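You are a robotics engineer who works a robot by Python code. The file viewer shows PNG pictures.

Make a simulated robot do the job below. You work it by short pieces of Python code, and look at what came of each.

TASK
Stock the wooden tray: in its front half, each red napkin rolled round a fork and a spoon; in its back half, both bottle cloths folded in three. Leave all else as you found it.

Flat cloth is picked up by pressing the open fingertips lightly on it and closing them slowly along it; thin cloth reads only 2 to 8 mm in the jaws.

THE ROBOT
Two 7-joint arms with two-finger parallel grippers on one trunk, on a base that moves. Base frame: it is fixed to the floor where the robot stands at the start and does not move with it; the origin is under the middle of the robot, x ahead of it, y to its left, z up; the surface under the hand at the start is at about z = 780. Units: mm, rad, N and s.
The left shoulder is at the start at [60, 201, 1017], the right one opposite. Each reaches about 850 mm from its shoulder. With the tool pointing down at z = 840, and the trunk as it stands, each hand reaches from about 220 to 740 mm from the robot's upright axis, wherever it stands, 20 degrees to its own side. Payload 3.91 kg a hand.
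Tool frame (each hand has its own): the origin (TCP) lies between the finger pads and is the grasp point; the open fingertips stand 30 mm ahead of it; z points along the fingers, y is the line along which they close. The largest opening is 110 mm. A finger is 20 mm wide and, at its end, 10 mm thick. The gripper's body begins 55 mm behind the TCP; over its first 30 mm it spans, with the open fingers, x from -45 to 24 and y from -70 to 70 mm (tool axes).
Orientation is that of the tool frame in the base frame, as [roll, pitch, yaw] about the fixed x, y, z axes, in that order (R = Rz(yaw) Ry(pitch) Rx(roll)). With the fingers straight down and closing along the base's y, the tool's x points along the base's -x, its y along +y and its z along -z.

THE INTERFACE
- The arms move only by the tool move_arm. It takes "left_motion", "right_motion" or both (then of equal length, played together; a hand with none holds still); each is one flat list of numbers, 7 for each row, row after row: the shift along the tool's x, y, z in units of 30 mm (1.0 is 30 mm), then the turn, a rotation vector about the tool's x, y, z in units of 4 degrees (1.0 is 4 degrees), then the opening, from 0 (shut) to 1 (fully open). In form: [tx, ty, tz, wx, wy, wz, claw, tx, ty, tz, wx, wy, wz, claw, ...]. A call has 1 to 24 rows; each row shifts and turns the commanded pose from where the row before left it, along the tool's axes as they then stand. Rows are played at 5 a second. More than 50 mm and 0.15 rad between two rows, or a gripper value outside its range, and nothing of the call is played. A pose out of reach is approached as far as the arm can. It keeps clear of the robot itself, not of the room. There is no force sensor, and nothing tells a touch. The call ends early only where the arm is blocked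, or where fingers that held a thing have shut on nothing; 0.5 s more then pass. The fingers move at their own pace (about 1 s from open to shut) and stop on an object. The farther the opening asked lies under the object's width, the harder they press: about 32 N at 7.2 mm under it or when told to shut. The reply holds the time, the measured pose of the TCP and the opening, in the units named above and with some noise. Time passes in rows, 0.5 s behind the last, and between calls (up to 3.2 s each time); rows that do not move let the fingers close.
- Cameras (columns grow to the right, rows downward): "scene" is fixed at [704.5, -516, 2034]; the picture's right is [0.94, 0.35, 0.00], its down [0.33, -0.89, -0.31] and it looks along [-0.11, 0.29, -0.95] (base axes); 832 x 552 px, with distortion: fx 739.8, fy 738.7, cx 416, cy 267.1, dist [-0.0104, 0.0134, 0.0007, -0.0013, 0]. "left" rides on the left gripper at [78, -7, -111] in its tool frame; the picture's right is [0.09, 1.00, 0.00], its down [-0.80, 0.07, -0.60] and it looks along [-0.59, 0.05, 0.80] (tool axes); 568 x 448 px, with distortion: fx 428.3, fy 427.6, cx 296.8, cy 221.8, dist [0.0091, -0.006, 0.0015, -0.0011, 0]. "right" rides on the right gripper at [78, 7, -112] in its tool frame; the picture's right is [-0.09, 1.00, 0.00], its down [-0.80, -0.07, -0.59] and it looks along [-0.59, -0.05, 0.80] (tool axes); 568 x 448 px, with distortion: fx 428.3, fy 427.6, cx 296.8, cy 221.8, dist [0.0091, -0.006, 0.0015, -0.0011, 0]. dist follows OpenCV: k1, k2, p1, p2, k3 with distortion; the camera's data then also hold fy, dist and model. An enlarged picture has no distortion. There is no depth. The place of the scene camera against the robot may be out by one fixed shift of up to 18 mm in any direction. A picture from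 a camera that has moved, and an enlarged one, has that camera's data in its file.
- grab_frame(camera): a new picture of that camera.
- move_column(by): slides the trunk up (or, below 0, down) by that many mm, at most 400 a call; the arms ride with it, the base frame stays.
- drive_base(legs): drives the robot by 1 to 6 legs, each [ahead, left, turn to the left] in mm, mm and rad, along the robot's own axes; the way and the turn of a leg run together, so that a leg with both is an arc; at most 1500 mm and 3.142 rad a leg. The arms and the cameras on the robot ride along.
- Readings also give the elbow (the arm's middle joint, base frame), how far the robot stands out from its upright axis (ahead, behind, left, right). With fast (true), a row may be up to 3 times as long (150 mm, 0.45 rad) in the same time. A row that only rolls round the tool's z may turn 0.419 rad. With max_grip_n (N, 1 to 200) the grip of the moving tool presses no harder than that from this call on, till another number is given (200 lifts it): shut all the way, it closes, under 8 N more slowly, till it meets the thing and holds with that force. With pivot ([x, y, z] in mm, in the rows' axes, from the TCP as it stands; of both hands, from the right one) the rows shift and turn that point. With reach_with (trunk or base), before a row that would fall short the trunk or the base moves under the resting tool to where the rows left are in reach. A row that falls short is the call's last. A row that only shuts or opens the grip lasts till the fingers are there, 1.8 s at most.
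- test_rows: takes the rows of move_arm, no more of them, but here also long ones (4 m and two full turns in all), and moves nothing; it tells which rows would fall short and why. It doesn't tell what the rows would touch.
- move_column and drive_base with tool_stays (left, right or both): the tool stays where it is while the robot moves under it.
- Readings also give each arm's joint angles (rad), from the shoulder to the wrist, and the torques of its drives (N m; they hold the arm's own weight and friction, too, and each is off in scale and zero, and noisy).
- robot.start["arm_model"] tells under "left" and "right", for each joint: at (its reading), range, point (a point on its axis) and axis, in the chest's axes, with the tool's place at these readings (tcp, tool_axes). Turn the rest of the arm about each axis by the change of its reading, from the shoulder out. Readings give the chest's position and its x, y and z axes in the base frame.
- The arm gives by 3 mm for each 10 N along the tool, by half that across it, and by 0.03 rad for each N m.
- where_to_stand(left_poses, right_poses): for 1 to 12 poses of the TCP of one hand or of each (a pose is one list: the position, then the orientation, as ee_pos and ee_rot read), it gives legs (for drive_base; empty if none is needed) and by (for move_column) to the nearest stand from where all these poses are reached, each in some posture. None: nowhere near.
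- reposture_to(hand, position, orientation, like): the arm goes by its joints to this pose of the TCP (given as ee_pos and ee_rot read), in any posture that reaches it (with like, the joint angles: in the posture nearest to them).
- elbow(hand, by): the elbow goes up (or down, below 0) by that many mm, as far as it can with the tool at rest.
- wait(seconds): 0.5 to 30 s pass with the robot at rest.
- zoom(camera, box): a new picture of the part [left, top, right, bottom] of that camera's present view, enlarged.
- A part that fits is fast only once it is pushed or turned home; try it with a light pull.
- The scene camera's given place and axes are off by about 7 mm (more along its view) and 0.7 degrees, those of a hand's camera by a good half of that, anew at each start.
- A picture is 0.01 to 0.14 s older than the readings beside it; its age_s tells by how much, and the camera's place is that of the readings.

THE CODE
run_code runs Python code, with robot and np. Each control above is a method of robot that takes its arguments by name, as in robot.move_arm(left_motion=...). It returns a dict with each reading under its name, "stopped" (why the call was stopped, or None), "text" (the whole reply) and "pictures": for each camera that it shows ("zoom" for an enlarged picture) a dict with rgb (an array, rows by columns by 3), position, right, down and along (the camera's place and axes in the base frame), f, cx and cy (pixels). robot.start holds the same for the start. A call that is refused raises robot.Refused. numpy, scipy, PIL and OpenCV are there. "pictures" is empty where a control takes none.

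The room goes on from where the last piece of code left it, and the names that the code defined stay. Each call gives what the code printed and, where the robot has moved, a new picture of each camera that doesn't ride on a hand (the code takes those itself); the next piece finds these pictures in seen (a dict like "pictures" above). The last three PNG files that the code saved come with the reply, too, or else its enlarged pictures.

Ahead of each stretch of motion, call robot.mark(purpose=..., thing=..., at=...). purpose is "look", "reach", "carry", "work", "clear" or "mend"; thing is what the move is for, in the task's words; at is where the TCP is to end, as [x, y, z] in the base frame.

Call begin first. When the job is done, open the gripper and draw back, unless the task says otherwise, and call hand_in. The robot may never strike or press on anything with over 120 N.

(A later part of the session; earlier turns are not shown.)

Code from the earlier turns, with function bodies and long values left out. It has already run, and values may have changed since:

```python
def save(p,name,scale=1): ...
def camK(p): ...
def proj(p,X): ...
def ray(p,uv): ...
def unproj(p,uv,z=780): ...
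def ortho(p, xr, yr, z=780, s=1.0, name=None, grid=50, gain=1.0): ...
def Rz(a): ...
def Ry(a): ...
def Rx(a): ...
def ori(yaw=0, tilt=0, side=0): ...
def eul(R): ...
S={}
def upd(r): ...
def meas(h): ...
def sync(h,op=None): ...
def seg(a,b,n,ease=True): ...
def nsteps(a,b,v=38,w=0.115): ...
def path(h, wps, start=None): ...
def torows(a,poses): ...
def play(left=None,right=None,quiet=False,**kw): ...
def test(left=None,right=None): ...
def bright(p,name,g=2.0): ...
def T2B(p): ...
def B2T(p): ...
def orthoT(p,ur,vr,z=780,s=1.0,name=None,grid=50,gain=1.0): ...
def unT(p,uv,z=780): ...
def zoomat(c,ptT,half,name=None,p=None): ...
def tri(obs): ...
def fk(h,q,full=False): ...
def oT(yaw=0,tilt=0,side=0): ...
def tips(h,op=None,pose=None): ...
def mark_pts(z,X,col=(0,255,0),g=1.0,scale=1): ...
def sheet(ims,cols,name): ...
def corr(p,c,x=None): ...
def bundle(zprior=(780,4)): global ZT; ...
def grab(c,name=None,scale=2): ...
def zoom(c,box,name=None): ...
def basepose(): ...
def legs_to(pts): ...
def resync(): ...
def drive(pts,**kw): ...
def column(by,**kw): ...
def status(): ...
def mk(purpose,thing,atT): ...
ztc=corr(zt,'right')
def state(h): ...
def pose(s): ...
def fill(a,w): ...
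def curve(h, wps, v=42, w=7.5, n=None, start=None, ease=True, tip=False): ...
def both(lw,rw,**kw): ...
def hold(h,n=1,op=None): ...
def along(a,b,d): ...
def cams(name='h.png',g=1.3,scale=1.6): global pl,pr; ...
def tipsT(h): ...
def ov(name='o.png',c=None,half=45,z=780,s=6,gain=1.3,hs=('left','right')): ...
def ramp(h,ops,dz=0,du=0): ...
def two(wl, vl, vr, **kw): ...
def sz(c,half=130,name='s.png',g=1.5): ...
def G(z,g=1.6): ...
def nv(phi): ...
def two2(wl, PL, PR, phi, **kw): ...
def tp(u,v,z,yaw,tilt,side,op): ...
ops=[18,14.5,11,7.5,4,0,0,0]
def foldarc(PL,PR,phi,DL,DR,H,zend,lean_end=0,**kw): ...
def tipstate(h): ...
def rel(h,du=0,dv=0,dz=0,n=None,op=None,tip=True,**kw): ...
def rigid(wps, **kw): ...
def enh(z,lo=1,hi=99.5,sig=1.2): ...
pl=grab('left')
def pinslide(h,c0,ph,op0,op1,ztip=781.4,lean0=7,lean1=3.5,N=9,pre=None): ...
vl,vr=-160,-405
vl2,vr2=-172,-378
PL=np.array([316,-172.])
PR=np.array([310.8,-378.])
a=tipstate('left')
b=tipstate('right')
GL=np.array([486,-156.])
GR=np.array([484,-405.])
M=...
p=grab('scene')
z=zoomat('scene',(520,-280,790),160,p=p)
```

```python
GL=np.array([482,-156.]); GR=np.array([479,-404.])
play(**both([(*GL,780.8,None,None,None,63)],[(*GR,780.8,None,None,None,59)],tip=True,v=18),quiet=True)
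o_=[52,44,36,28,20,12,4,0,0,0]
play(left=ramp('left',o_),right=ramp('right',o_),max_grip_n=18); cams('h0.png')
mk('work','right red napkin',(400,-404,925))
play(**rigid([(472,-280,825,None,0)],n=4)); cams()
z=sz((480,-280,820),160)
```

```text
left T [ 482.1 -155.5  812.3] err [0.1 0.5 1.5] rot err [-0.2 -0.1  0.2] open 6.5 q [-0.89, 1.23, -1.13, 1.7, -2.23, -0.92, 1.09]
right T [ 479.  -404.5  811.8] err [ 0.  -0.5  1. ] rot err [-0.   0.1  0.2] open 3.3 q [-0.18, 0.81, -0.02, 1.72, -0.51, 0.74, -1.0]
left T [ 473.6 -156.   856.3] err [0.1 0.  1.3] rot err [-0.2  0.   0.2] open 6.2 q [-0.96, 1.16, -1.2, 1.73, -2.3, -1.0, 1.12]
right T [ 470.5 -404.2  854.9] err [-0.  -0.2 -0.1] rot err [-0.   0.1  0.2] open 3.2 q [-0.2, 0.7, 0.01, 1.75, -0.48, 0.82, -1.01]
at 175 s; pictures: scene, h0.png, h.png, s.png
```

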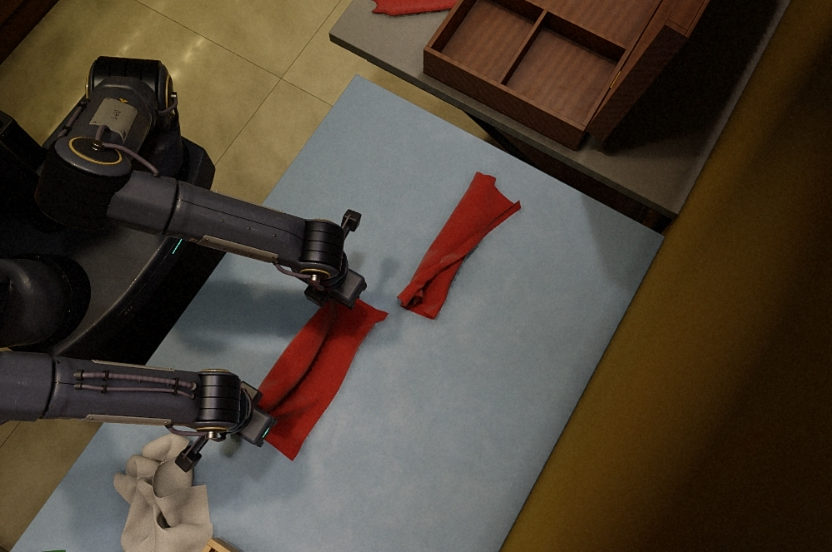

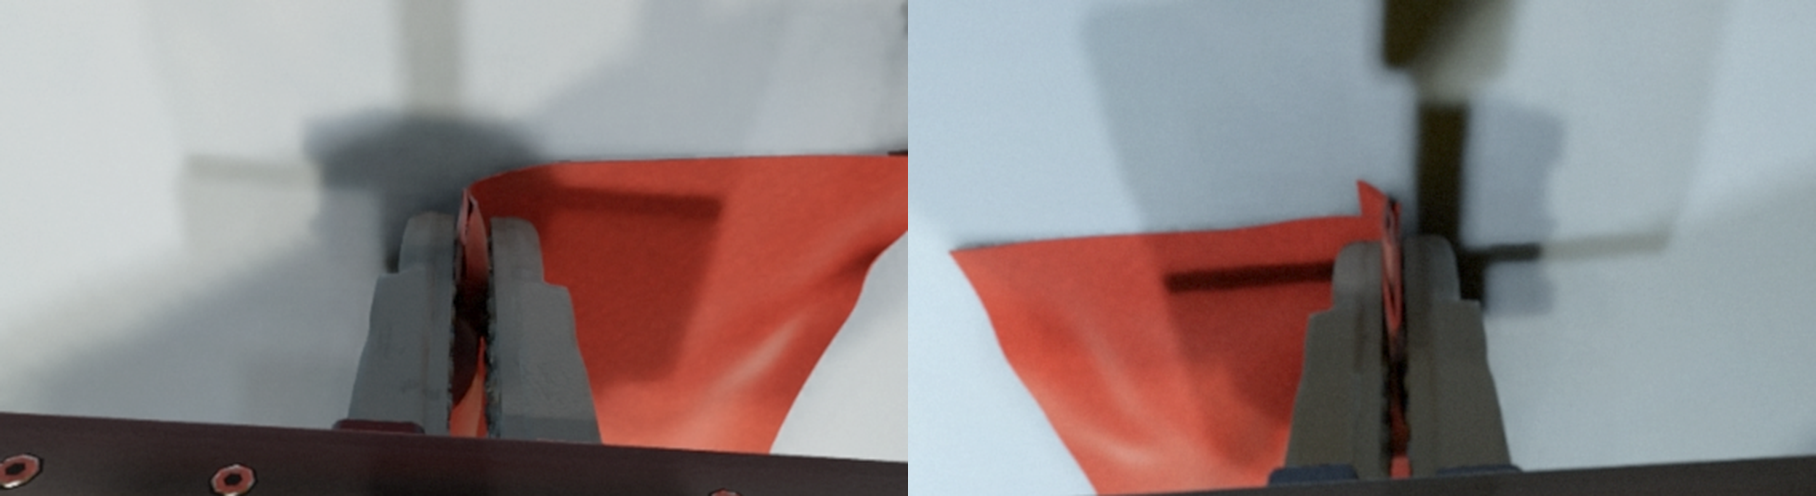

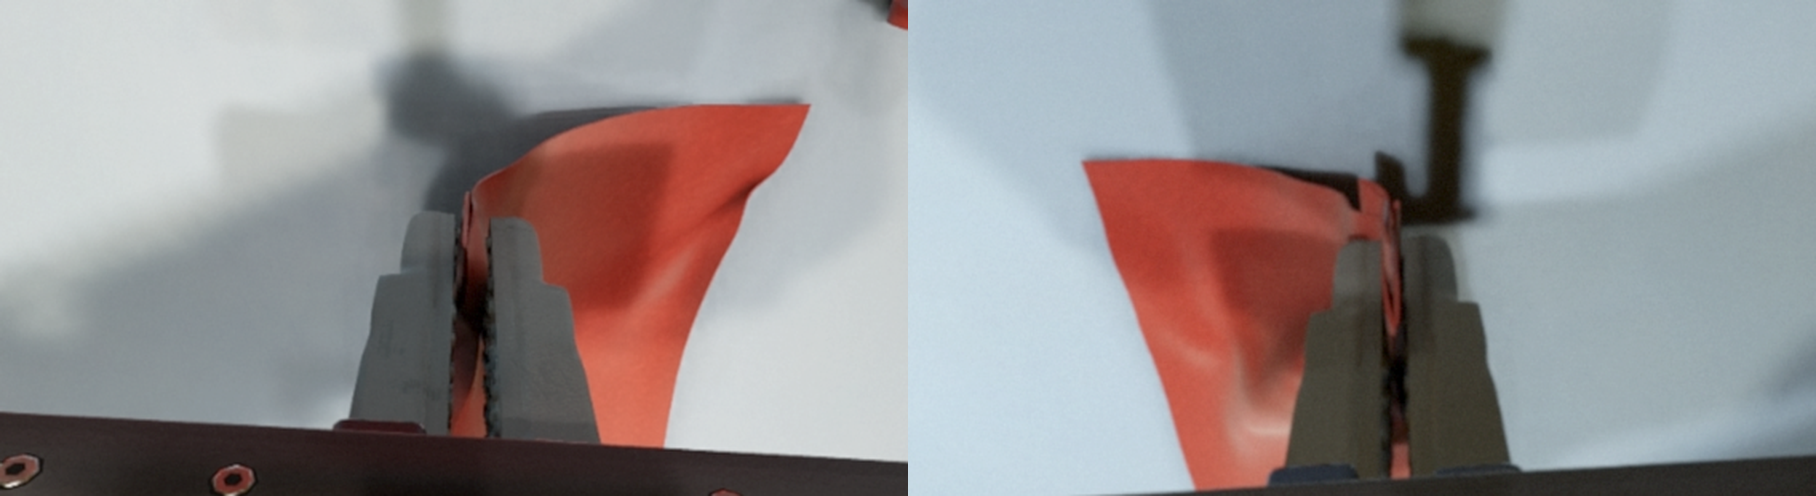

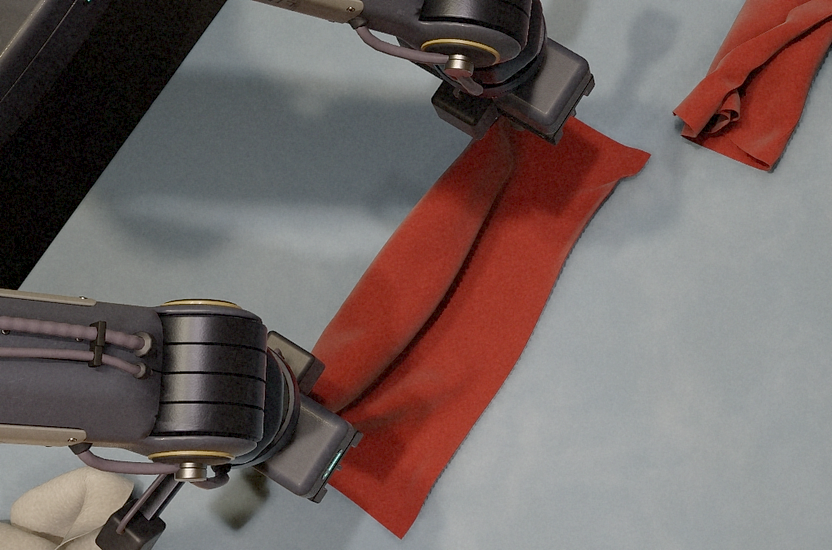

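```python
M=rigid([(440,-280,872),(390,-280,908)],v=24); play(**M,quiet=True)
z=sz((400,-280,860),160,name='s0.png')
M=rigid([(425,-280,897),(490,-280,850),(545,-280,803),(562,-280,789)],v=24); play(**M); cams()
p=grab('scene'); z=zoomat('scene',(520,-280,790),160,p=p); orthoT(z,(400,660),(-470,-90),z=790,s=3.5,grid=20,gain=1.6,name='o.png')
```

```text
left T [ 563.7 -155.7  819.6] err [0.2 0.3 0.6] rot err [-0.2  0.   0.2] open 5.1 q [-0.73, 1.32, -1.15, 1.34, -2.27, -1.09, 1.21]
right T [ 560.  -404.5  819.5] err [-0.5 -0.5  0.5] rot err [-0.   0.1  0.2] open 3.2 q [-0.13, 0.95, 0.03, 1.37, -0.47, 0.93, -1.12]
at 180 s; pictures: scene, s0.png, h.png, o.png
```

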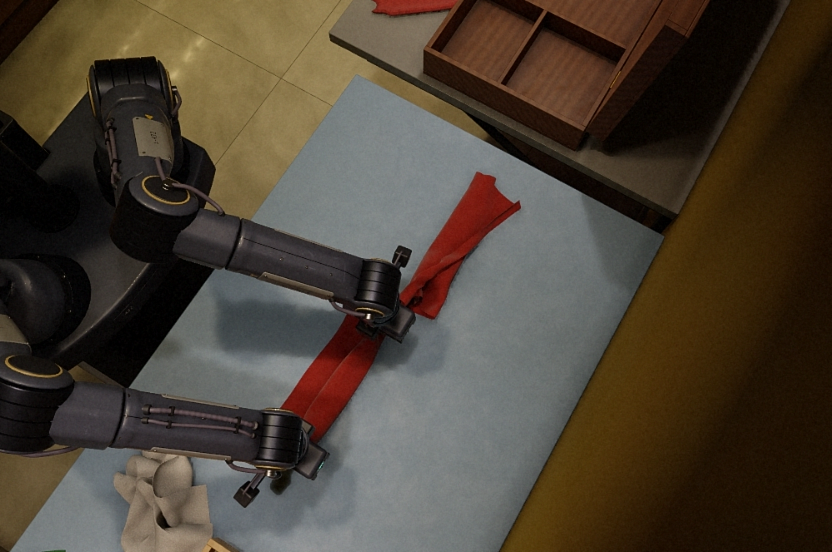

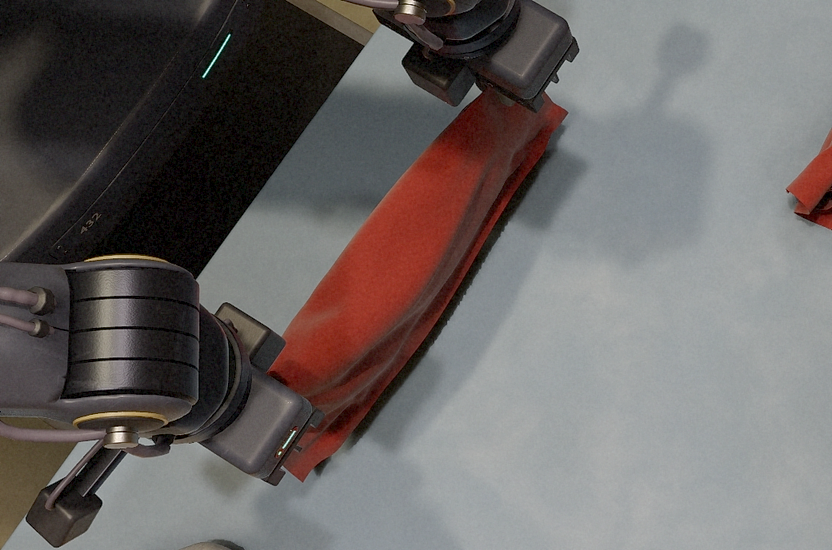

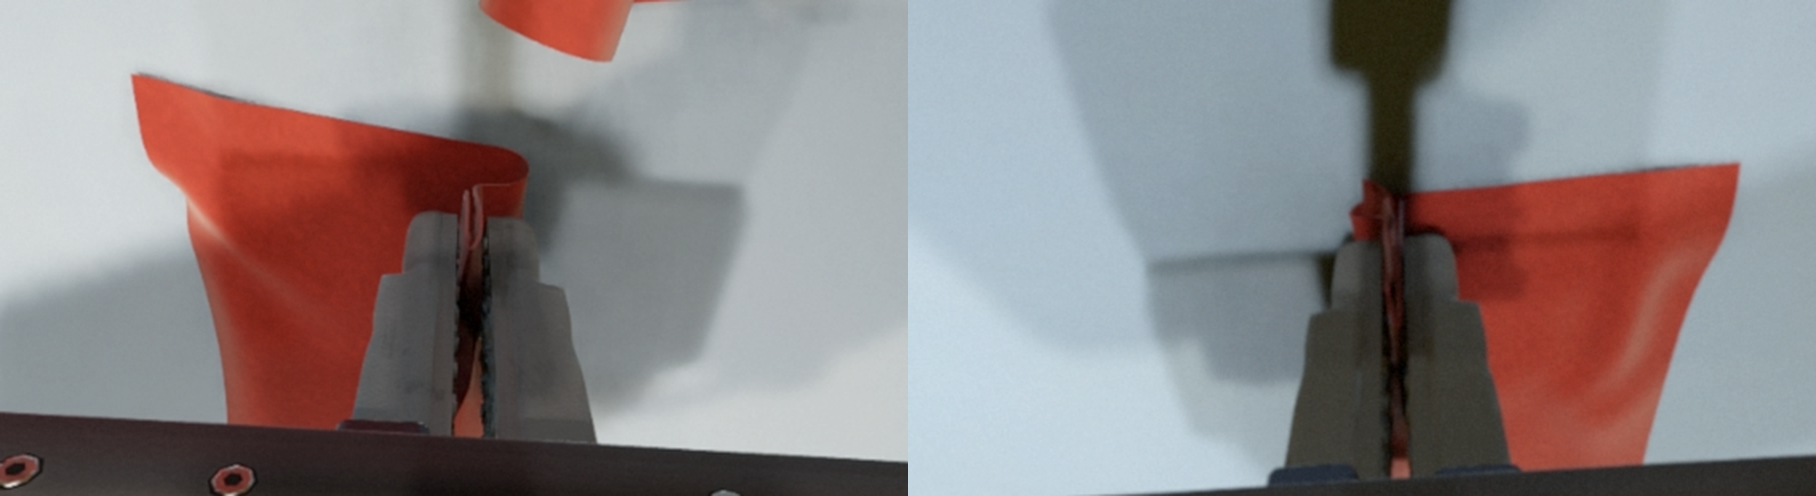

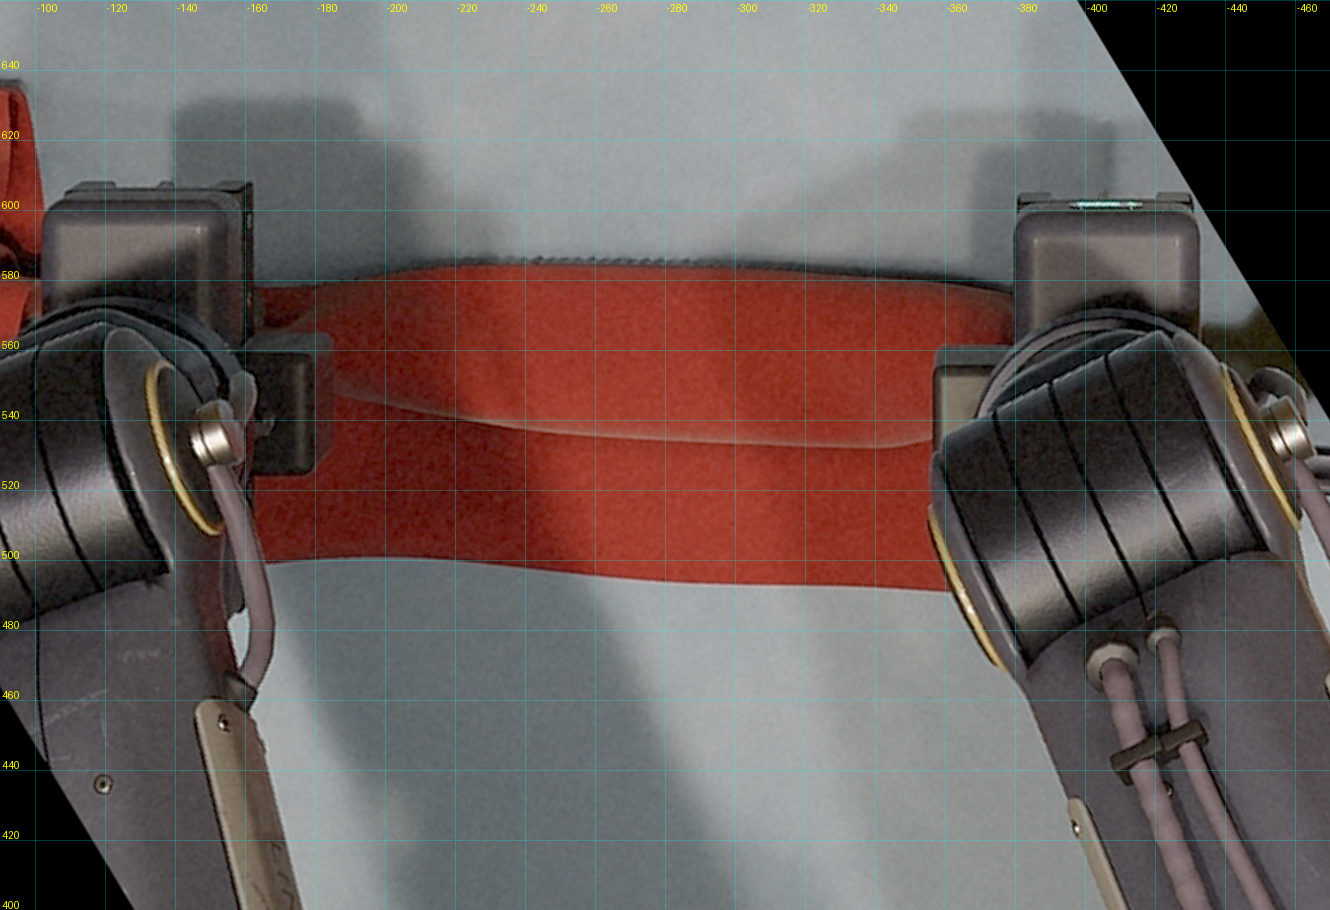

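```python
play(left=rel('left',dz=-3,n=1),right=rel('right',dz=-3,n=1),quiet=True)
mk('clear','right red napkin',(540,-404,850))
play(left=hold('left',1,24),right=hold('right',1,24),max_grip_n=200,quiet=True)
a=tipstate('left'); b=tipstate('right')
PL=np.array([514,-158.]); PR=np.array([505,-402.])
mk('reach','right red napkin',(*PR,810))
M=both([(a[0]-1,a[1],818),(535,-157,828,None,None,None,22),(*PL,812,-90,0,0,22)],[(b[0]-1,b[1],820),(530,-403,830,None,None,None,22),(*PR,812,90,0,0,22)],tip=True,v=20)
play(**M); cams(); ov(half=55,s=5,z=781,name='o2.png')
p=grab('scene'); z=zoomat('scene',(540,-280,790),160,p=p); orthoT(z,(440,660),(-470,-90),z=790,s=3.5,grid=20,gain=1.6,name='o.png')
```

```text
left T [ 514.2 -157.8  842.4] err [0.2 0.2 0.4] rot err [-0.2  0.   0.2] open 24.1 q [-0.86, 1.22, -1.17, 1.56, -2.29, -1.03, 1.16]
right T [ 504.9 -402.   841.8] err [-0.1 -0.  -0.2] rot err [0.1 0.2 0.2] open 21.2 q [-0.17, 0.8, 0.02, 1.61, -0.48, 0.86, -1.04]
at 183 s; pictures: scene, h.png, o2.png, o.png
```

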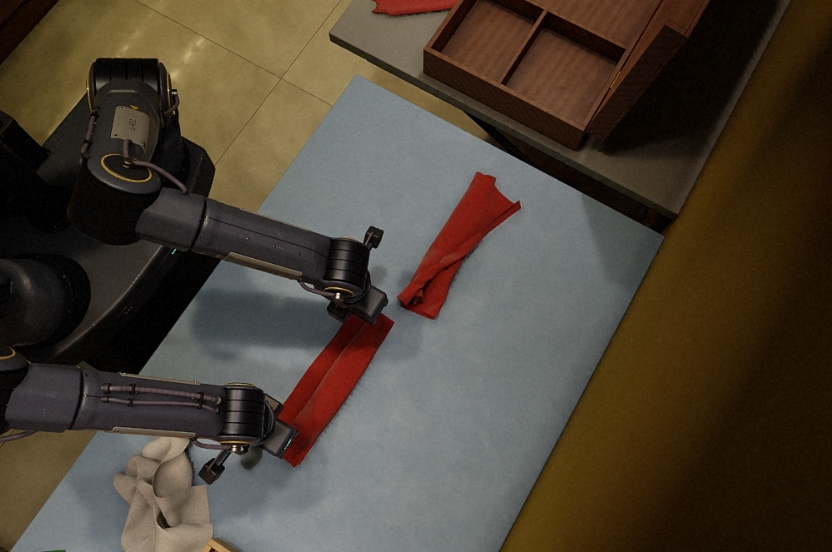

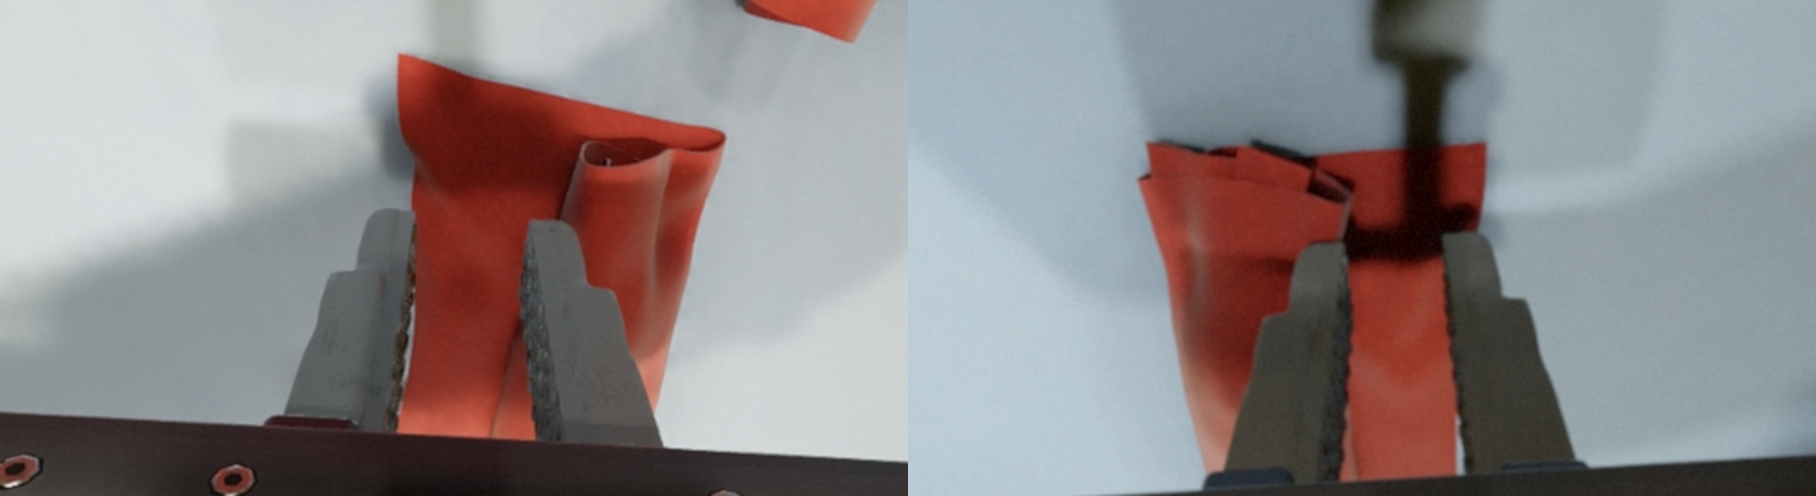

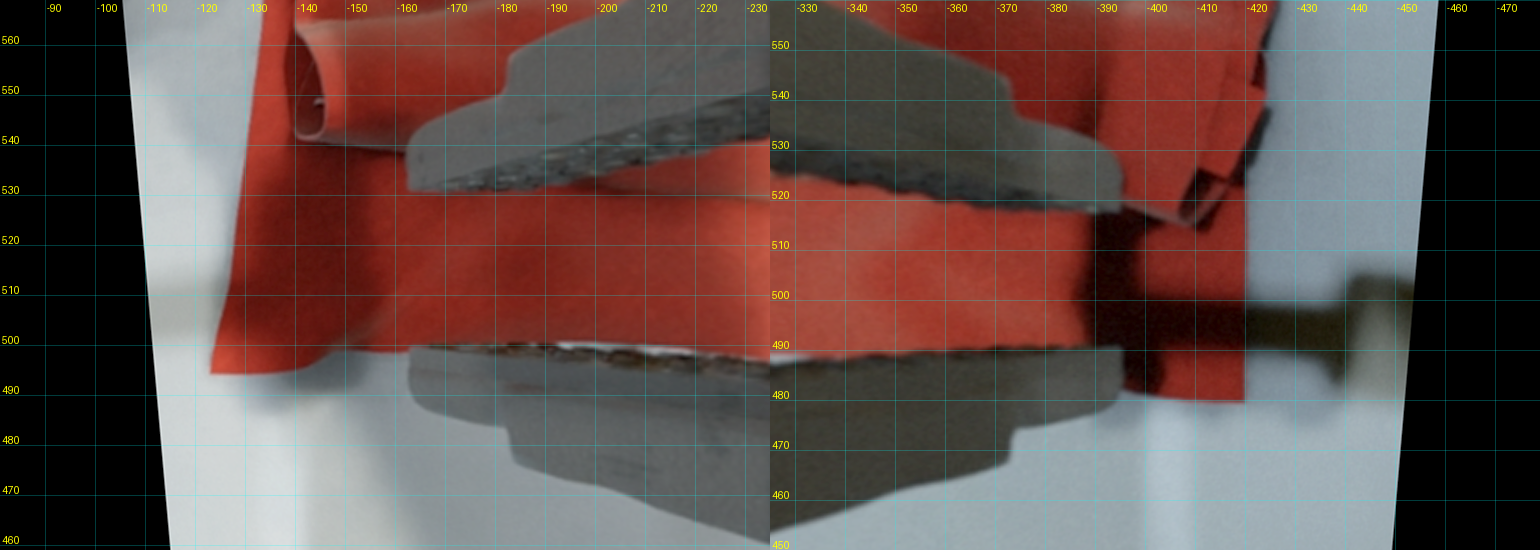

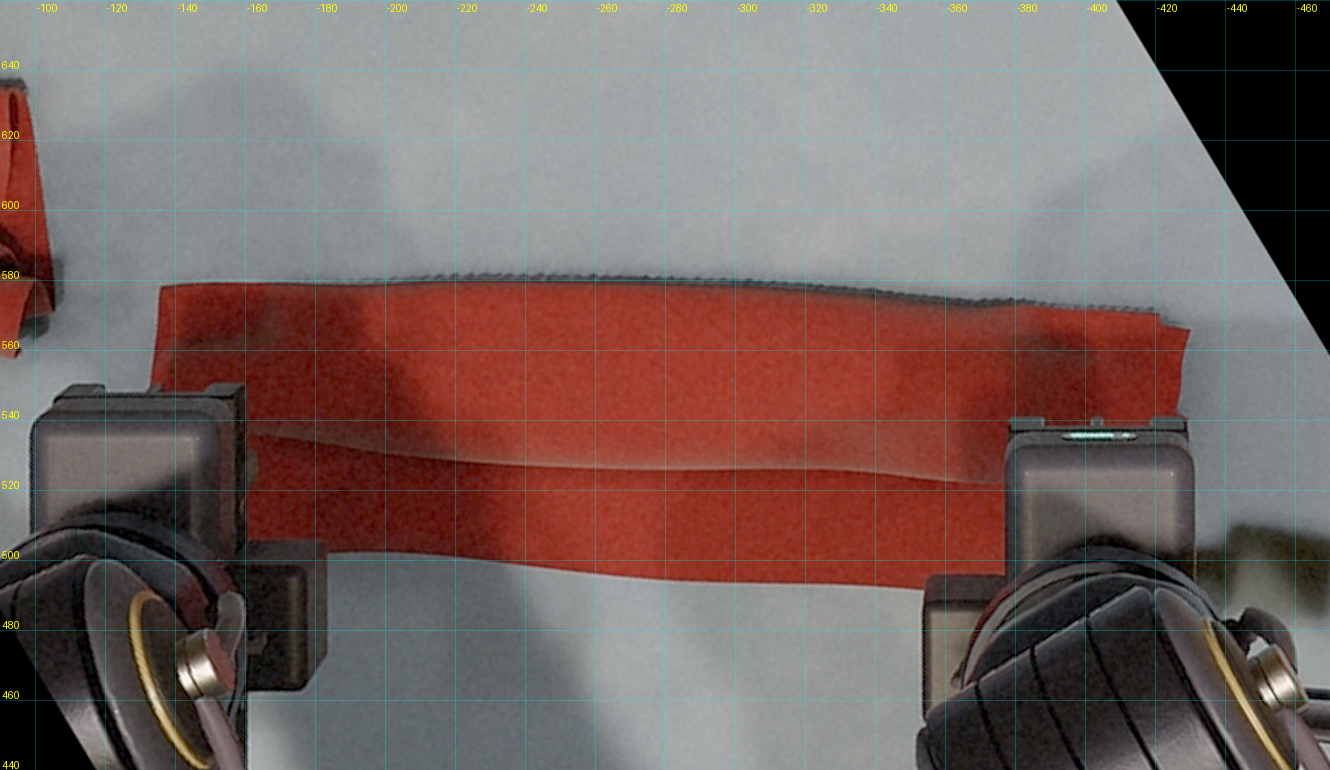

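```python
GL=np.array([557,-157.]); GR=np.array([544,-402.])
mk('reach','right napkin roll',(*GR,811))
play(**both([(545,-157,818,None,None,None,50),(*GL,803,None,None,None,54),(*GL,780.8,None,None,None,54)],[(535,-402,818,None,None,None,60),(*GR,806,None,None,None,64),(*GR,780.8,None,None,None,64)],tip=True,n=9),quiet=True)
cams('h0.png')
o_=[46,38,30,22,14,6,0,0,0]
play(left=ramp('left',o_),right=ramp('right',o_),max_grip_n=18)
mk('carry','right napkin roll',(562,-872,825))
a=tipstate('left'); b=tipstate('right')
play(**both([(552,-158,815),(520,-185,880)],[(543,-403,815),(520,-430.3,880)],tip=True,v=22)); cams()
z=sz((520,-300,860),160); print(S['stands out'])
```

```text
left T [ 557.2 -157.1  813.5] err [ 0.2 -0.1  2.7] rot err [0.3 0.2 0.1] open 5.7 q [-0.74, 1.32, -1.14, 1.37, -2.28, -1.07, 1.21]
right T [ 543.9 -402.3  811.2] err [-0.1 -0.3  0.4] rot err [ 0.  -0.1  0.2] open 4.5 q [-0.13, 0.93, 0.02, 1.45, -0.48, 0.87, -1.09]
left T [ 520.5 -184.9  910.7] err [0.5 0.1 0.7] rot err [0.2 0.2 0.1] open 5.0 q [-0.95, 1.17, -1.25, 1.46, -2.37, -1.21, 1.28]
right T [ 519.7 -430.4  909.8] err [-0.3 -0.1 -0.2] rot err [-0.   0.   0.2] open 4.5 q [-0.13, 0.68, 0.06, 1.52, -0.44, 1.04, -1.14]
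[580.0, 290.0, 300.0, 330.0]
at 194 s; pictures: scene, h0.png, h.png, s.png
```

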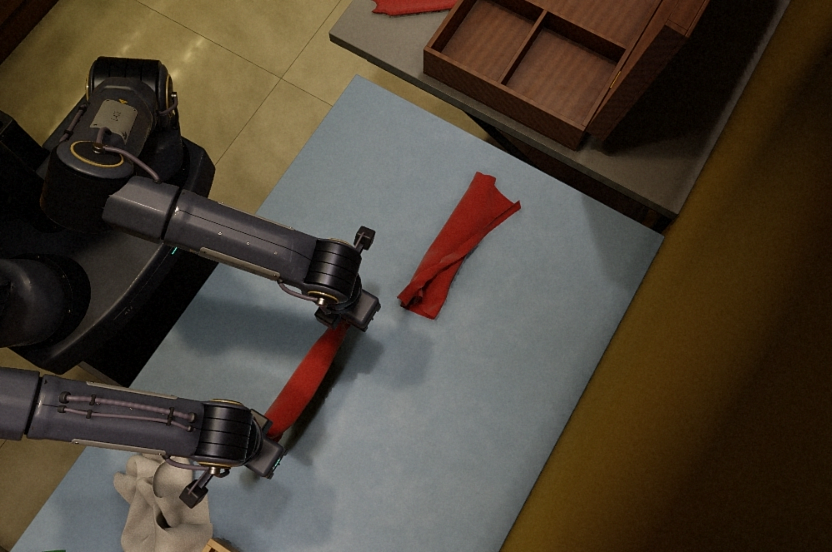

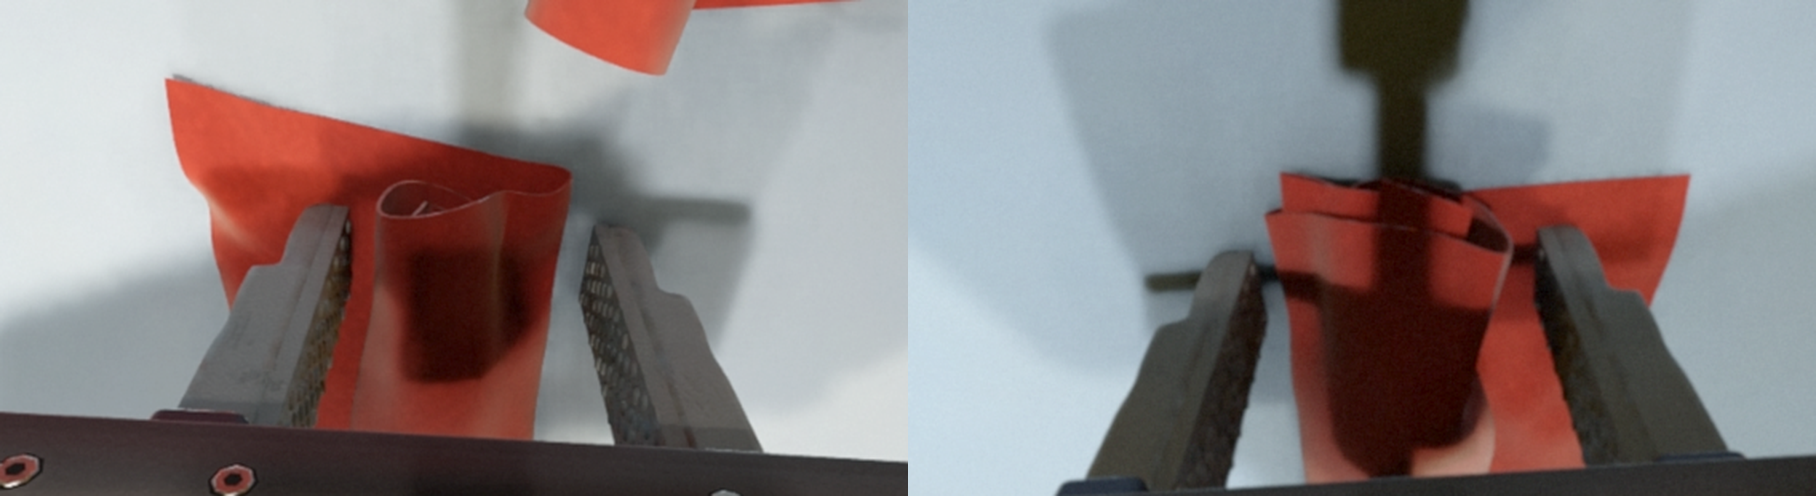

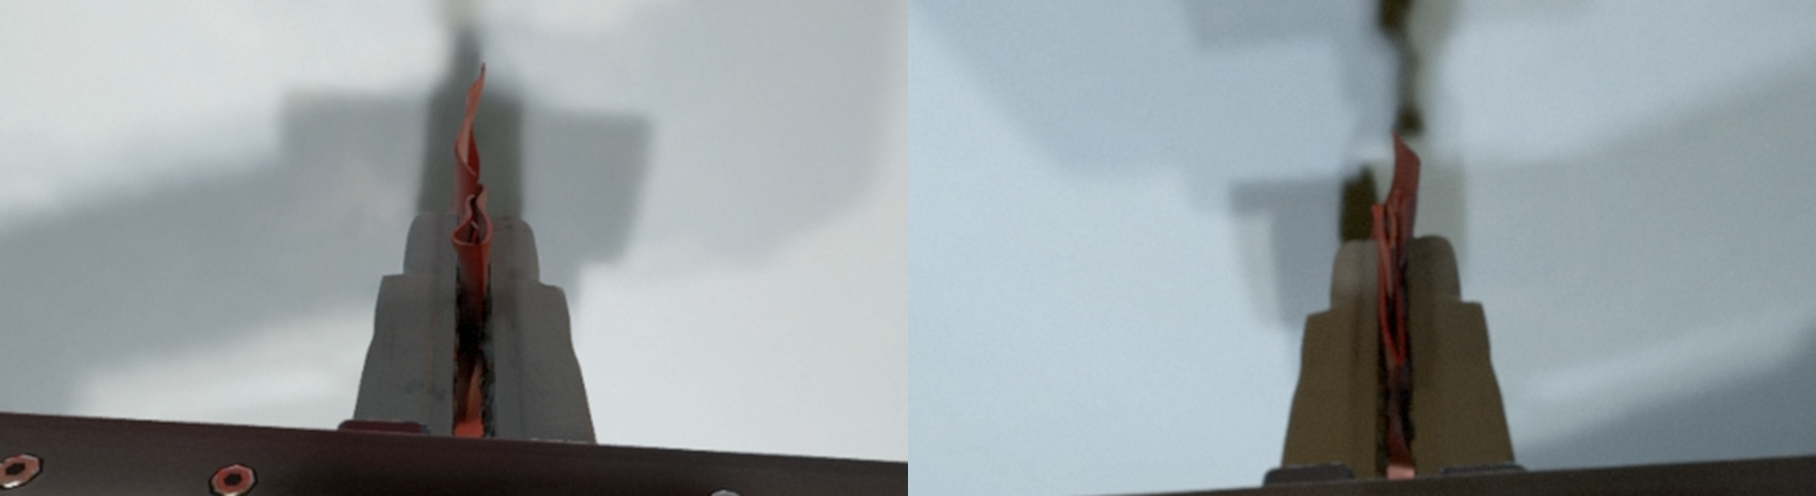

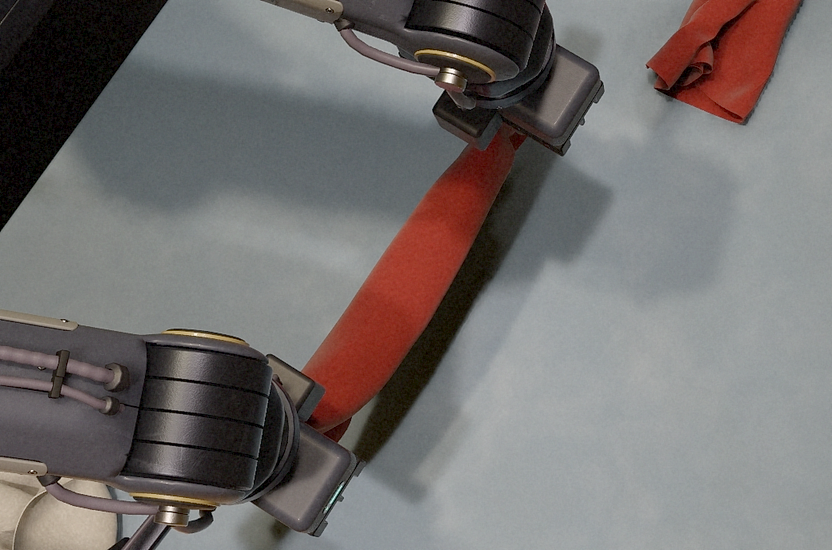

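```python
M=both([(490,-356,890,-90,0,0)],[(490,-601.3,890,90,-12,0)],tip=True,v=32); print(test(**M)); play(**M)
print(S['stands out'],B2T(S['right_elbow']).round(),B2T(S['left_elbow']).round(),basepose())
cams()
```

```text
every row is in reach
left T [ 489.8 -356.6  920.5] err [-0.2 -0.6  0.5] rot err [0.1 0.2 0.1] open 5.0 q [-1.17, 1.31, -1.2, 1.27, -2.31, -1.33, 1.66]
right T [ 490.3 -596.2  919.2] err [ 0.3 -1.2 -0.1] rot err [0.2 0.  0.2] open 4.5 q [0.03, 0.52, -0.07, 1.63, -0.61, 1.03, -1.32]
[550.0, 290.0, 290.0, 400.0] [ 228. -585. 1291.] [ 187. -330. 1202.] [  -1.64668066 -281.2848173     0.5753795 ]
at 196 s; pictures: scene, h.png
```

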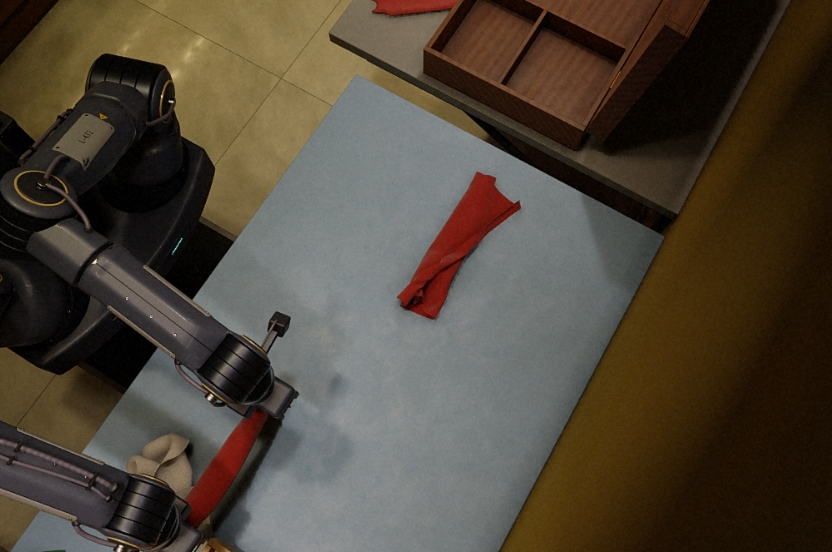

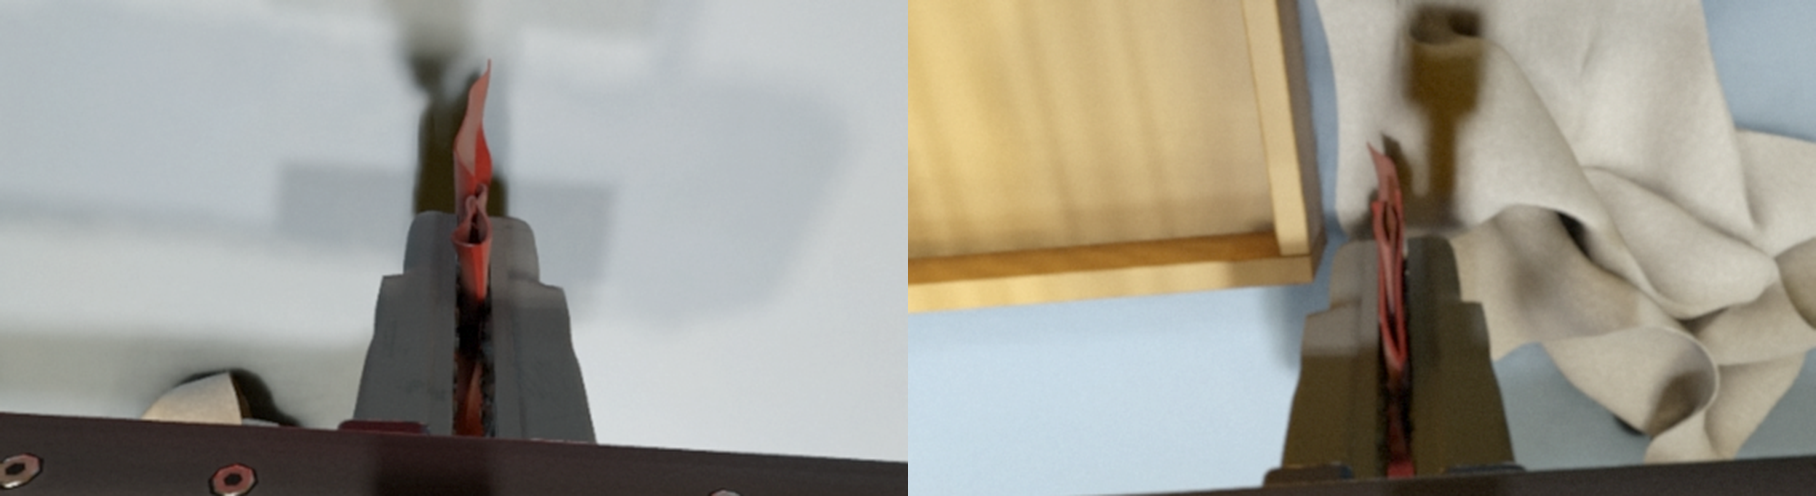

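```python
pr=grab('right')
X,e=tri([(pr,((1313-908)/1.6,279/1.6)),(ztc,(166,70))]); print('tray FL top',B2T(X).round(1),e)
print('inner corner',unT(pr,((1280-908)/1.6,254/1.6),X[2]).round(1),'floor corner',unT(pr,((1275-908)/1.6,232/1.6),788).round(1))
lookC=pr
r=drive([(0,-558,0)]); status()
cams(); ov(half=80,s=4,z=825,name='o.png',c={'left':(540,-630),'right':(540,-880)})
```

```text
tray FL top [ 518.5 -581.9  828.1] [0.5, 0.5]
inner corner [[ 527.5 -591.2  828.1]] floor corner [[ 536.4 -588.6  788. ]]
base [   1.3 -555.1    0.1] None [550.0, 290.0, 290.0, 400.0]
left T [ 491.  -634.8  920.5] err [0. 0. 0.] rot err [0. 0. 0.] open 5.0 q [-1.17, 1.31, -1.2, 1.26, -2.31, -1.33, 1.66]
right T [ 489.8 -874.3  919. ] err [0. 0. 0.] rot err [0. 0. 0.] open 4.5 q [0.03, 0.52, -0.07, 1.63, -0.61, 1.03, -1.32]
at 215 s; pictures: scene, h.png, o.png
```

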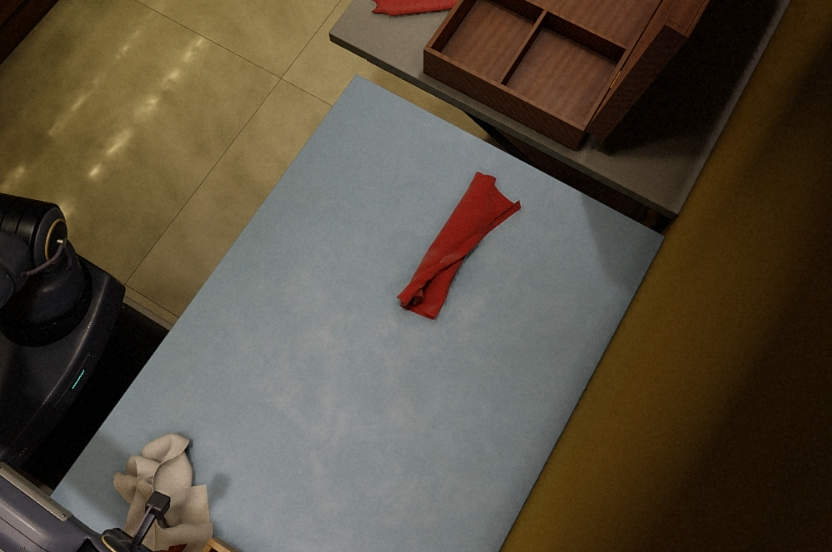

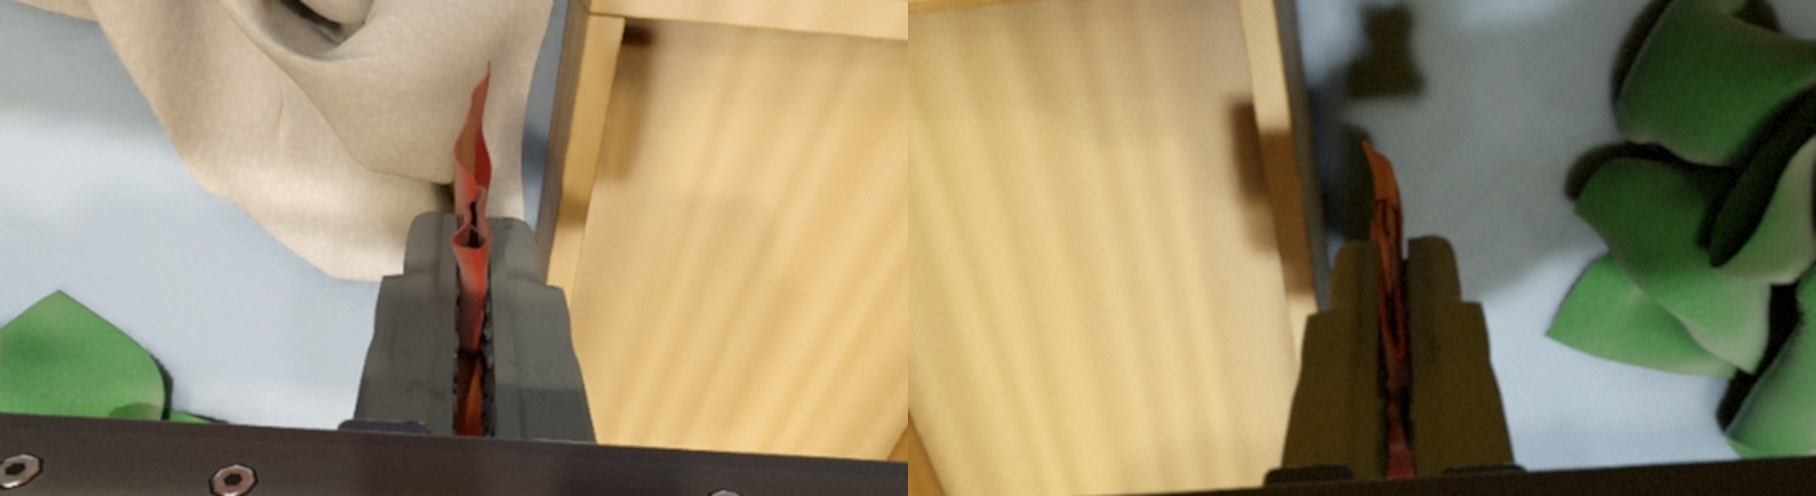

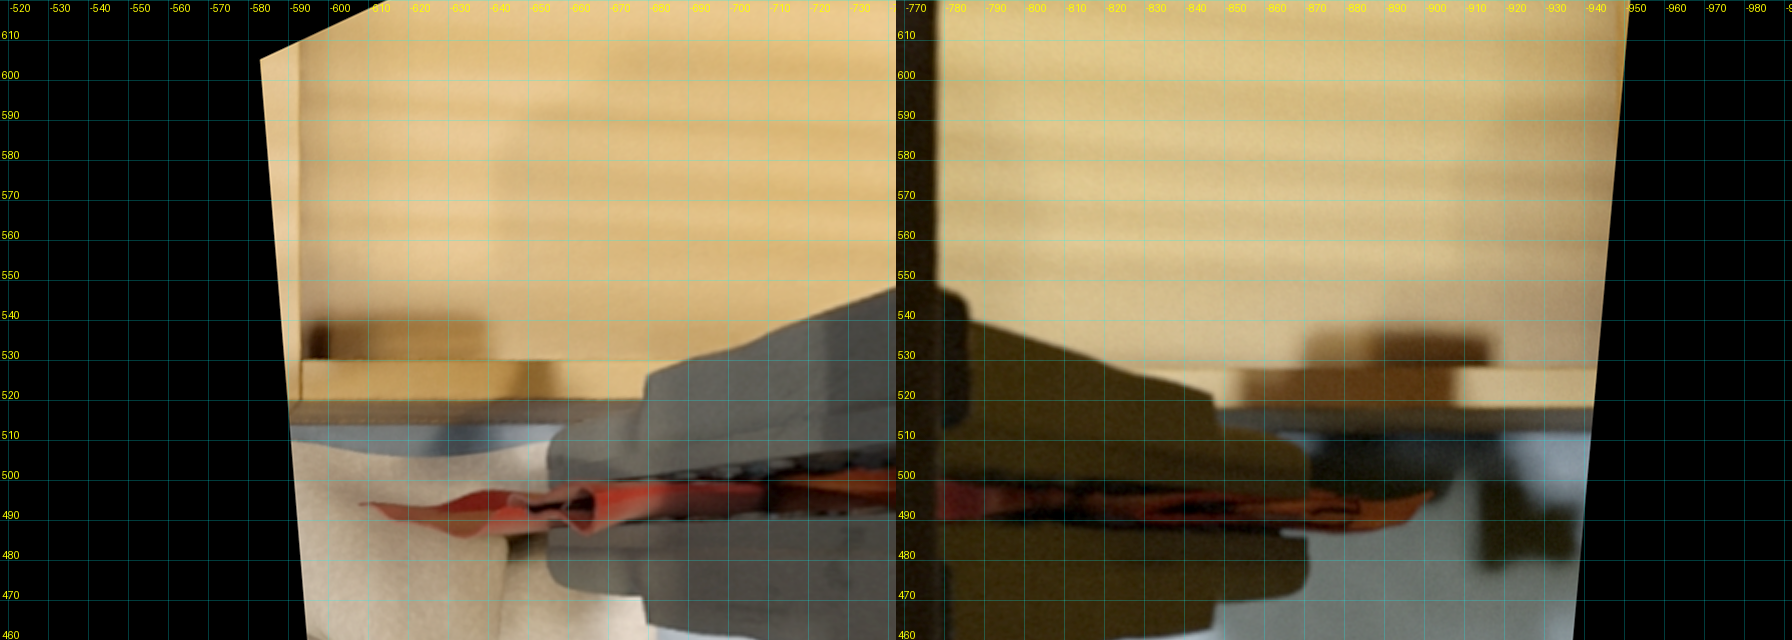

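```python
mk('carry','right napkin roll',(559,-884,826))
a=tipstate('left'); b=tipstate('right'); print(a,b)
W=[(503,862),(530,850),(553,842),(559,820),(559,797)]
M=both([(u,-639,z) for u,z in W],[(u-0.5,-884,z) for u,z in W],tip=True,v=16); print(test(**M)); play(**M)
cams(); print(S['stands out'])
```

```text
[ 490.90440335 -634.69760777  890.50032861  -90.2150918    -0.17188734   -0.20584389    0.        ] [ 489.7231189  -880.37354473  889.6220833    89.81886475  -11.68833902    0.03395655    0.        ]
every row is in reach
left T [ 559.  -638.2  827.3] err [-0.1  0.9  0.3] rot err [ 0.  0. -0.] open 5.0 q [-0.93, 1.52, -1.13, 0.98, -2.24, -1.27, 1.69]
right T [ 558.5 -877.6  827.5] err [-0.   0.3  1.1] rot err [-0. -0.  0.] open 4.5 q [0.09, 0.84, -0.08, 1.38, -0.62, 0.94, -1.33]
[620.0, 290.0, 300.0, 400.0]
at 218 s; pictures: scene, h.png
```

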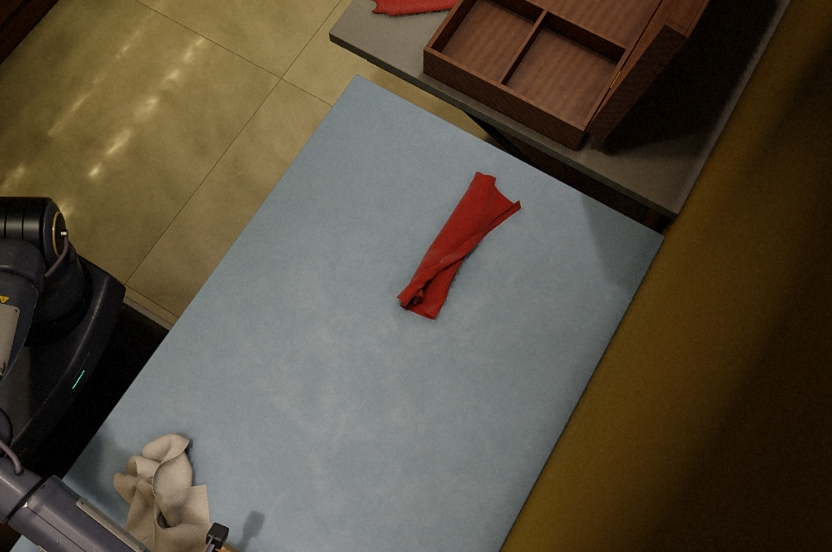

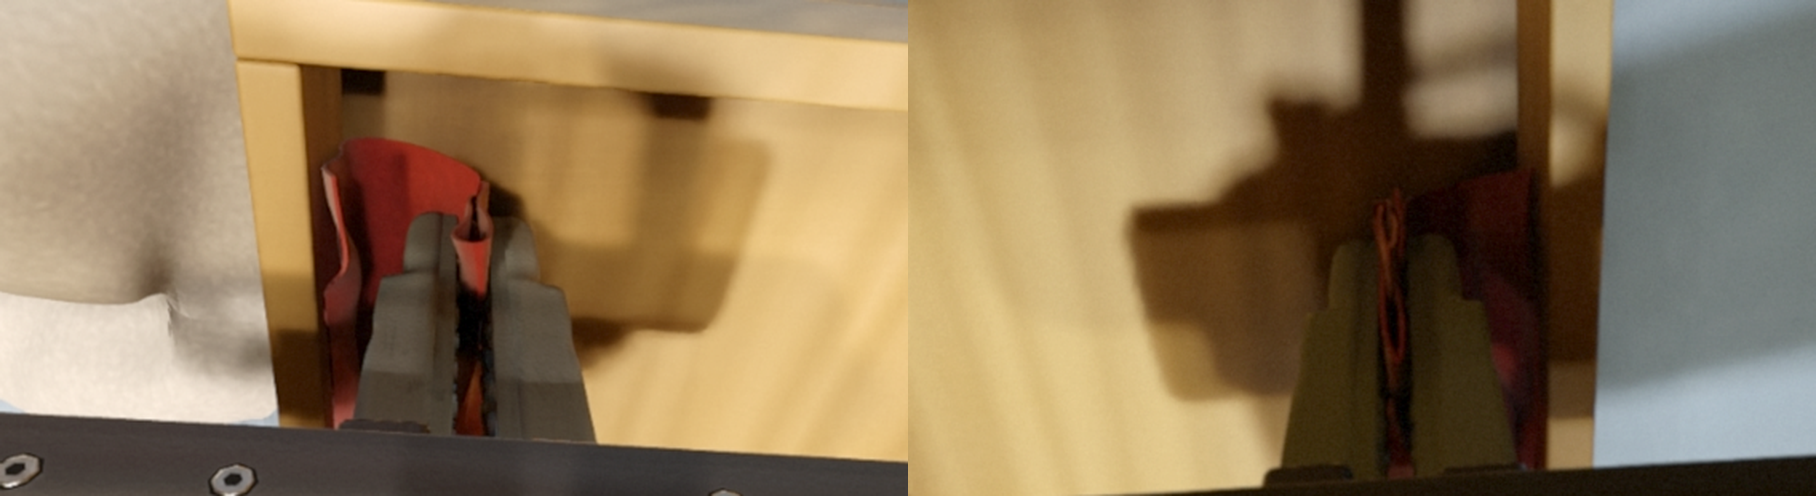

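```python
play(left=rel('left',dz=-3,n=1),right=rel('right',dz=-2,n=1),quiet=True)
mk('clear','right napkin roll',(560,-800,950))
play(left=hold('left',1,20),right=hold('right',1,20),max_grip_n=200,quiet=True)
M=both([(561,-639,840),(590,-600,920,-90,0,0,56)],[(561,-880,842),(590,-835,925,90,0,0,56)],tip=True,v=28); print(test(**M)); play(**M)
cams(); print(S['stands out'])
sheet([orthoT(pl,(500,720),(-800,-570),z=805,s=3.5,grid=20,gain=1.5),orthoT(pr,(500,720),(-960,-700),z=805,s=3.5,grid=20,gain=1.5)],2,'o.png')
```

```text
every row is in reach
left T [ 590.3 -598.5  950.1] err [0.3 1.5 0.1] rot err [ 0.1  0.1 -0.2] open 56.3 q [-0.85, 1.35, -1.22, 0.8, -2.32, -1.52, 1.69]
right T [ 590.  -834.3  955.8] err [0.  0.7 0.8] rot err [-0.2  0.  -0.1] open 55.9 q [0.07, 0.74, 0.06, 1.12, -0.41, 1.3, -1.48]
[650.0, 290.0, 300.0, 380.0]
at 221 s; pictures: scene, h.png, o.png
```

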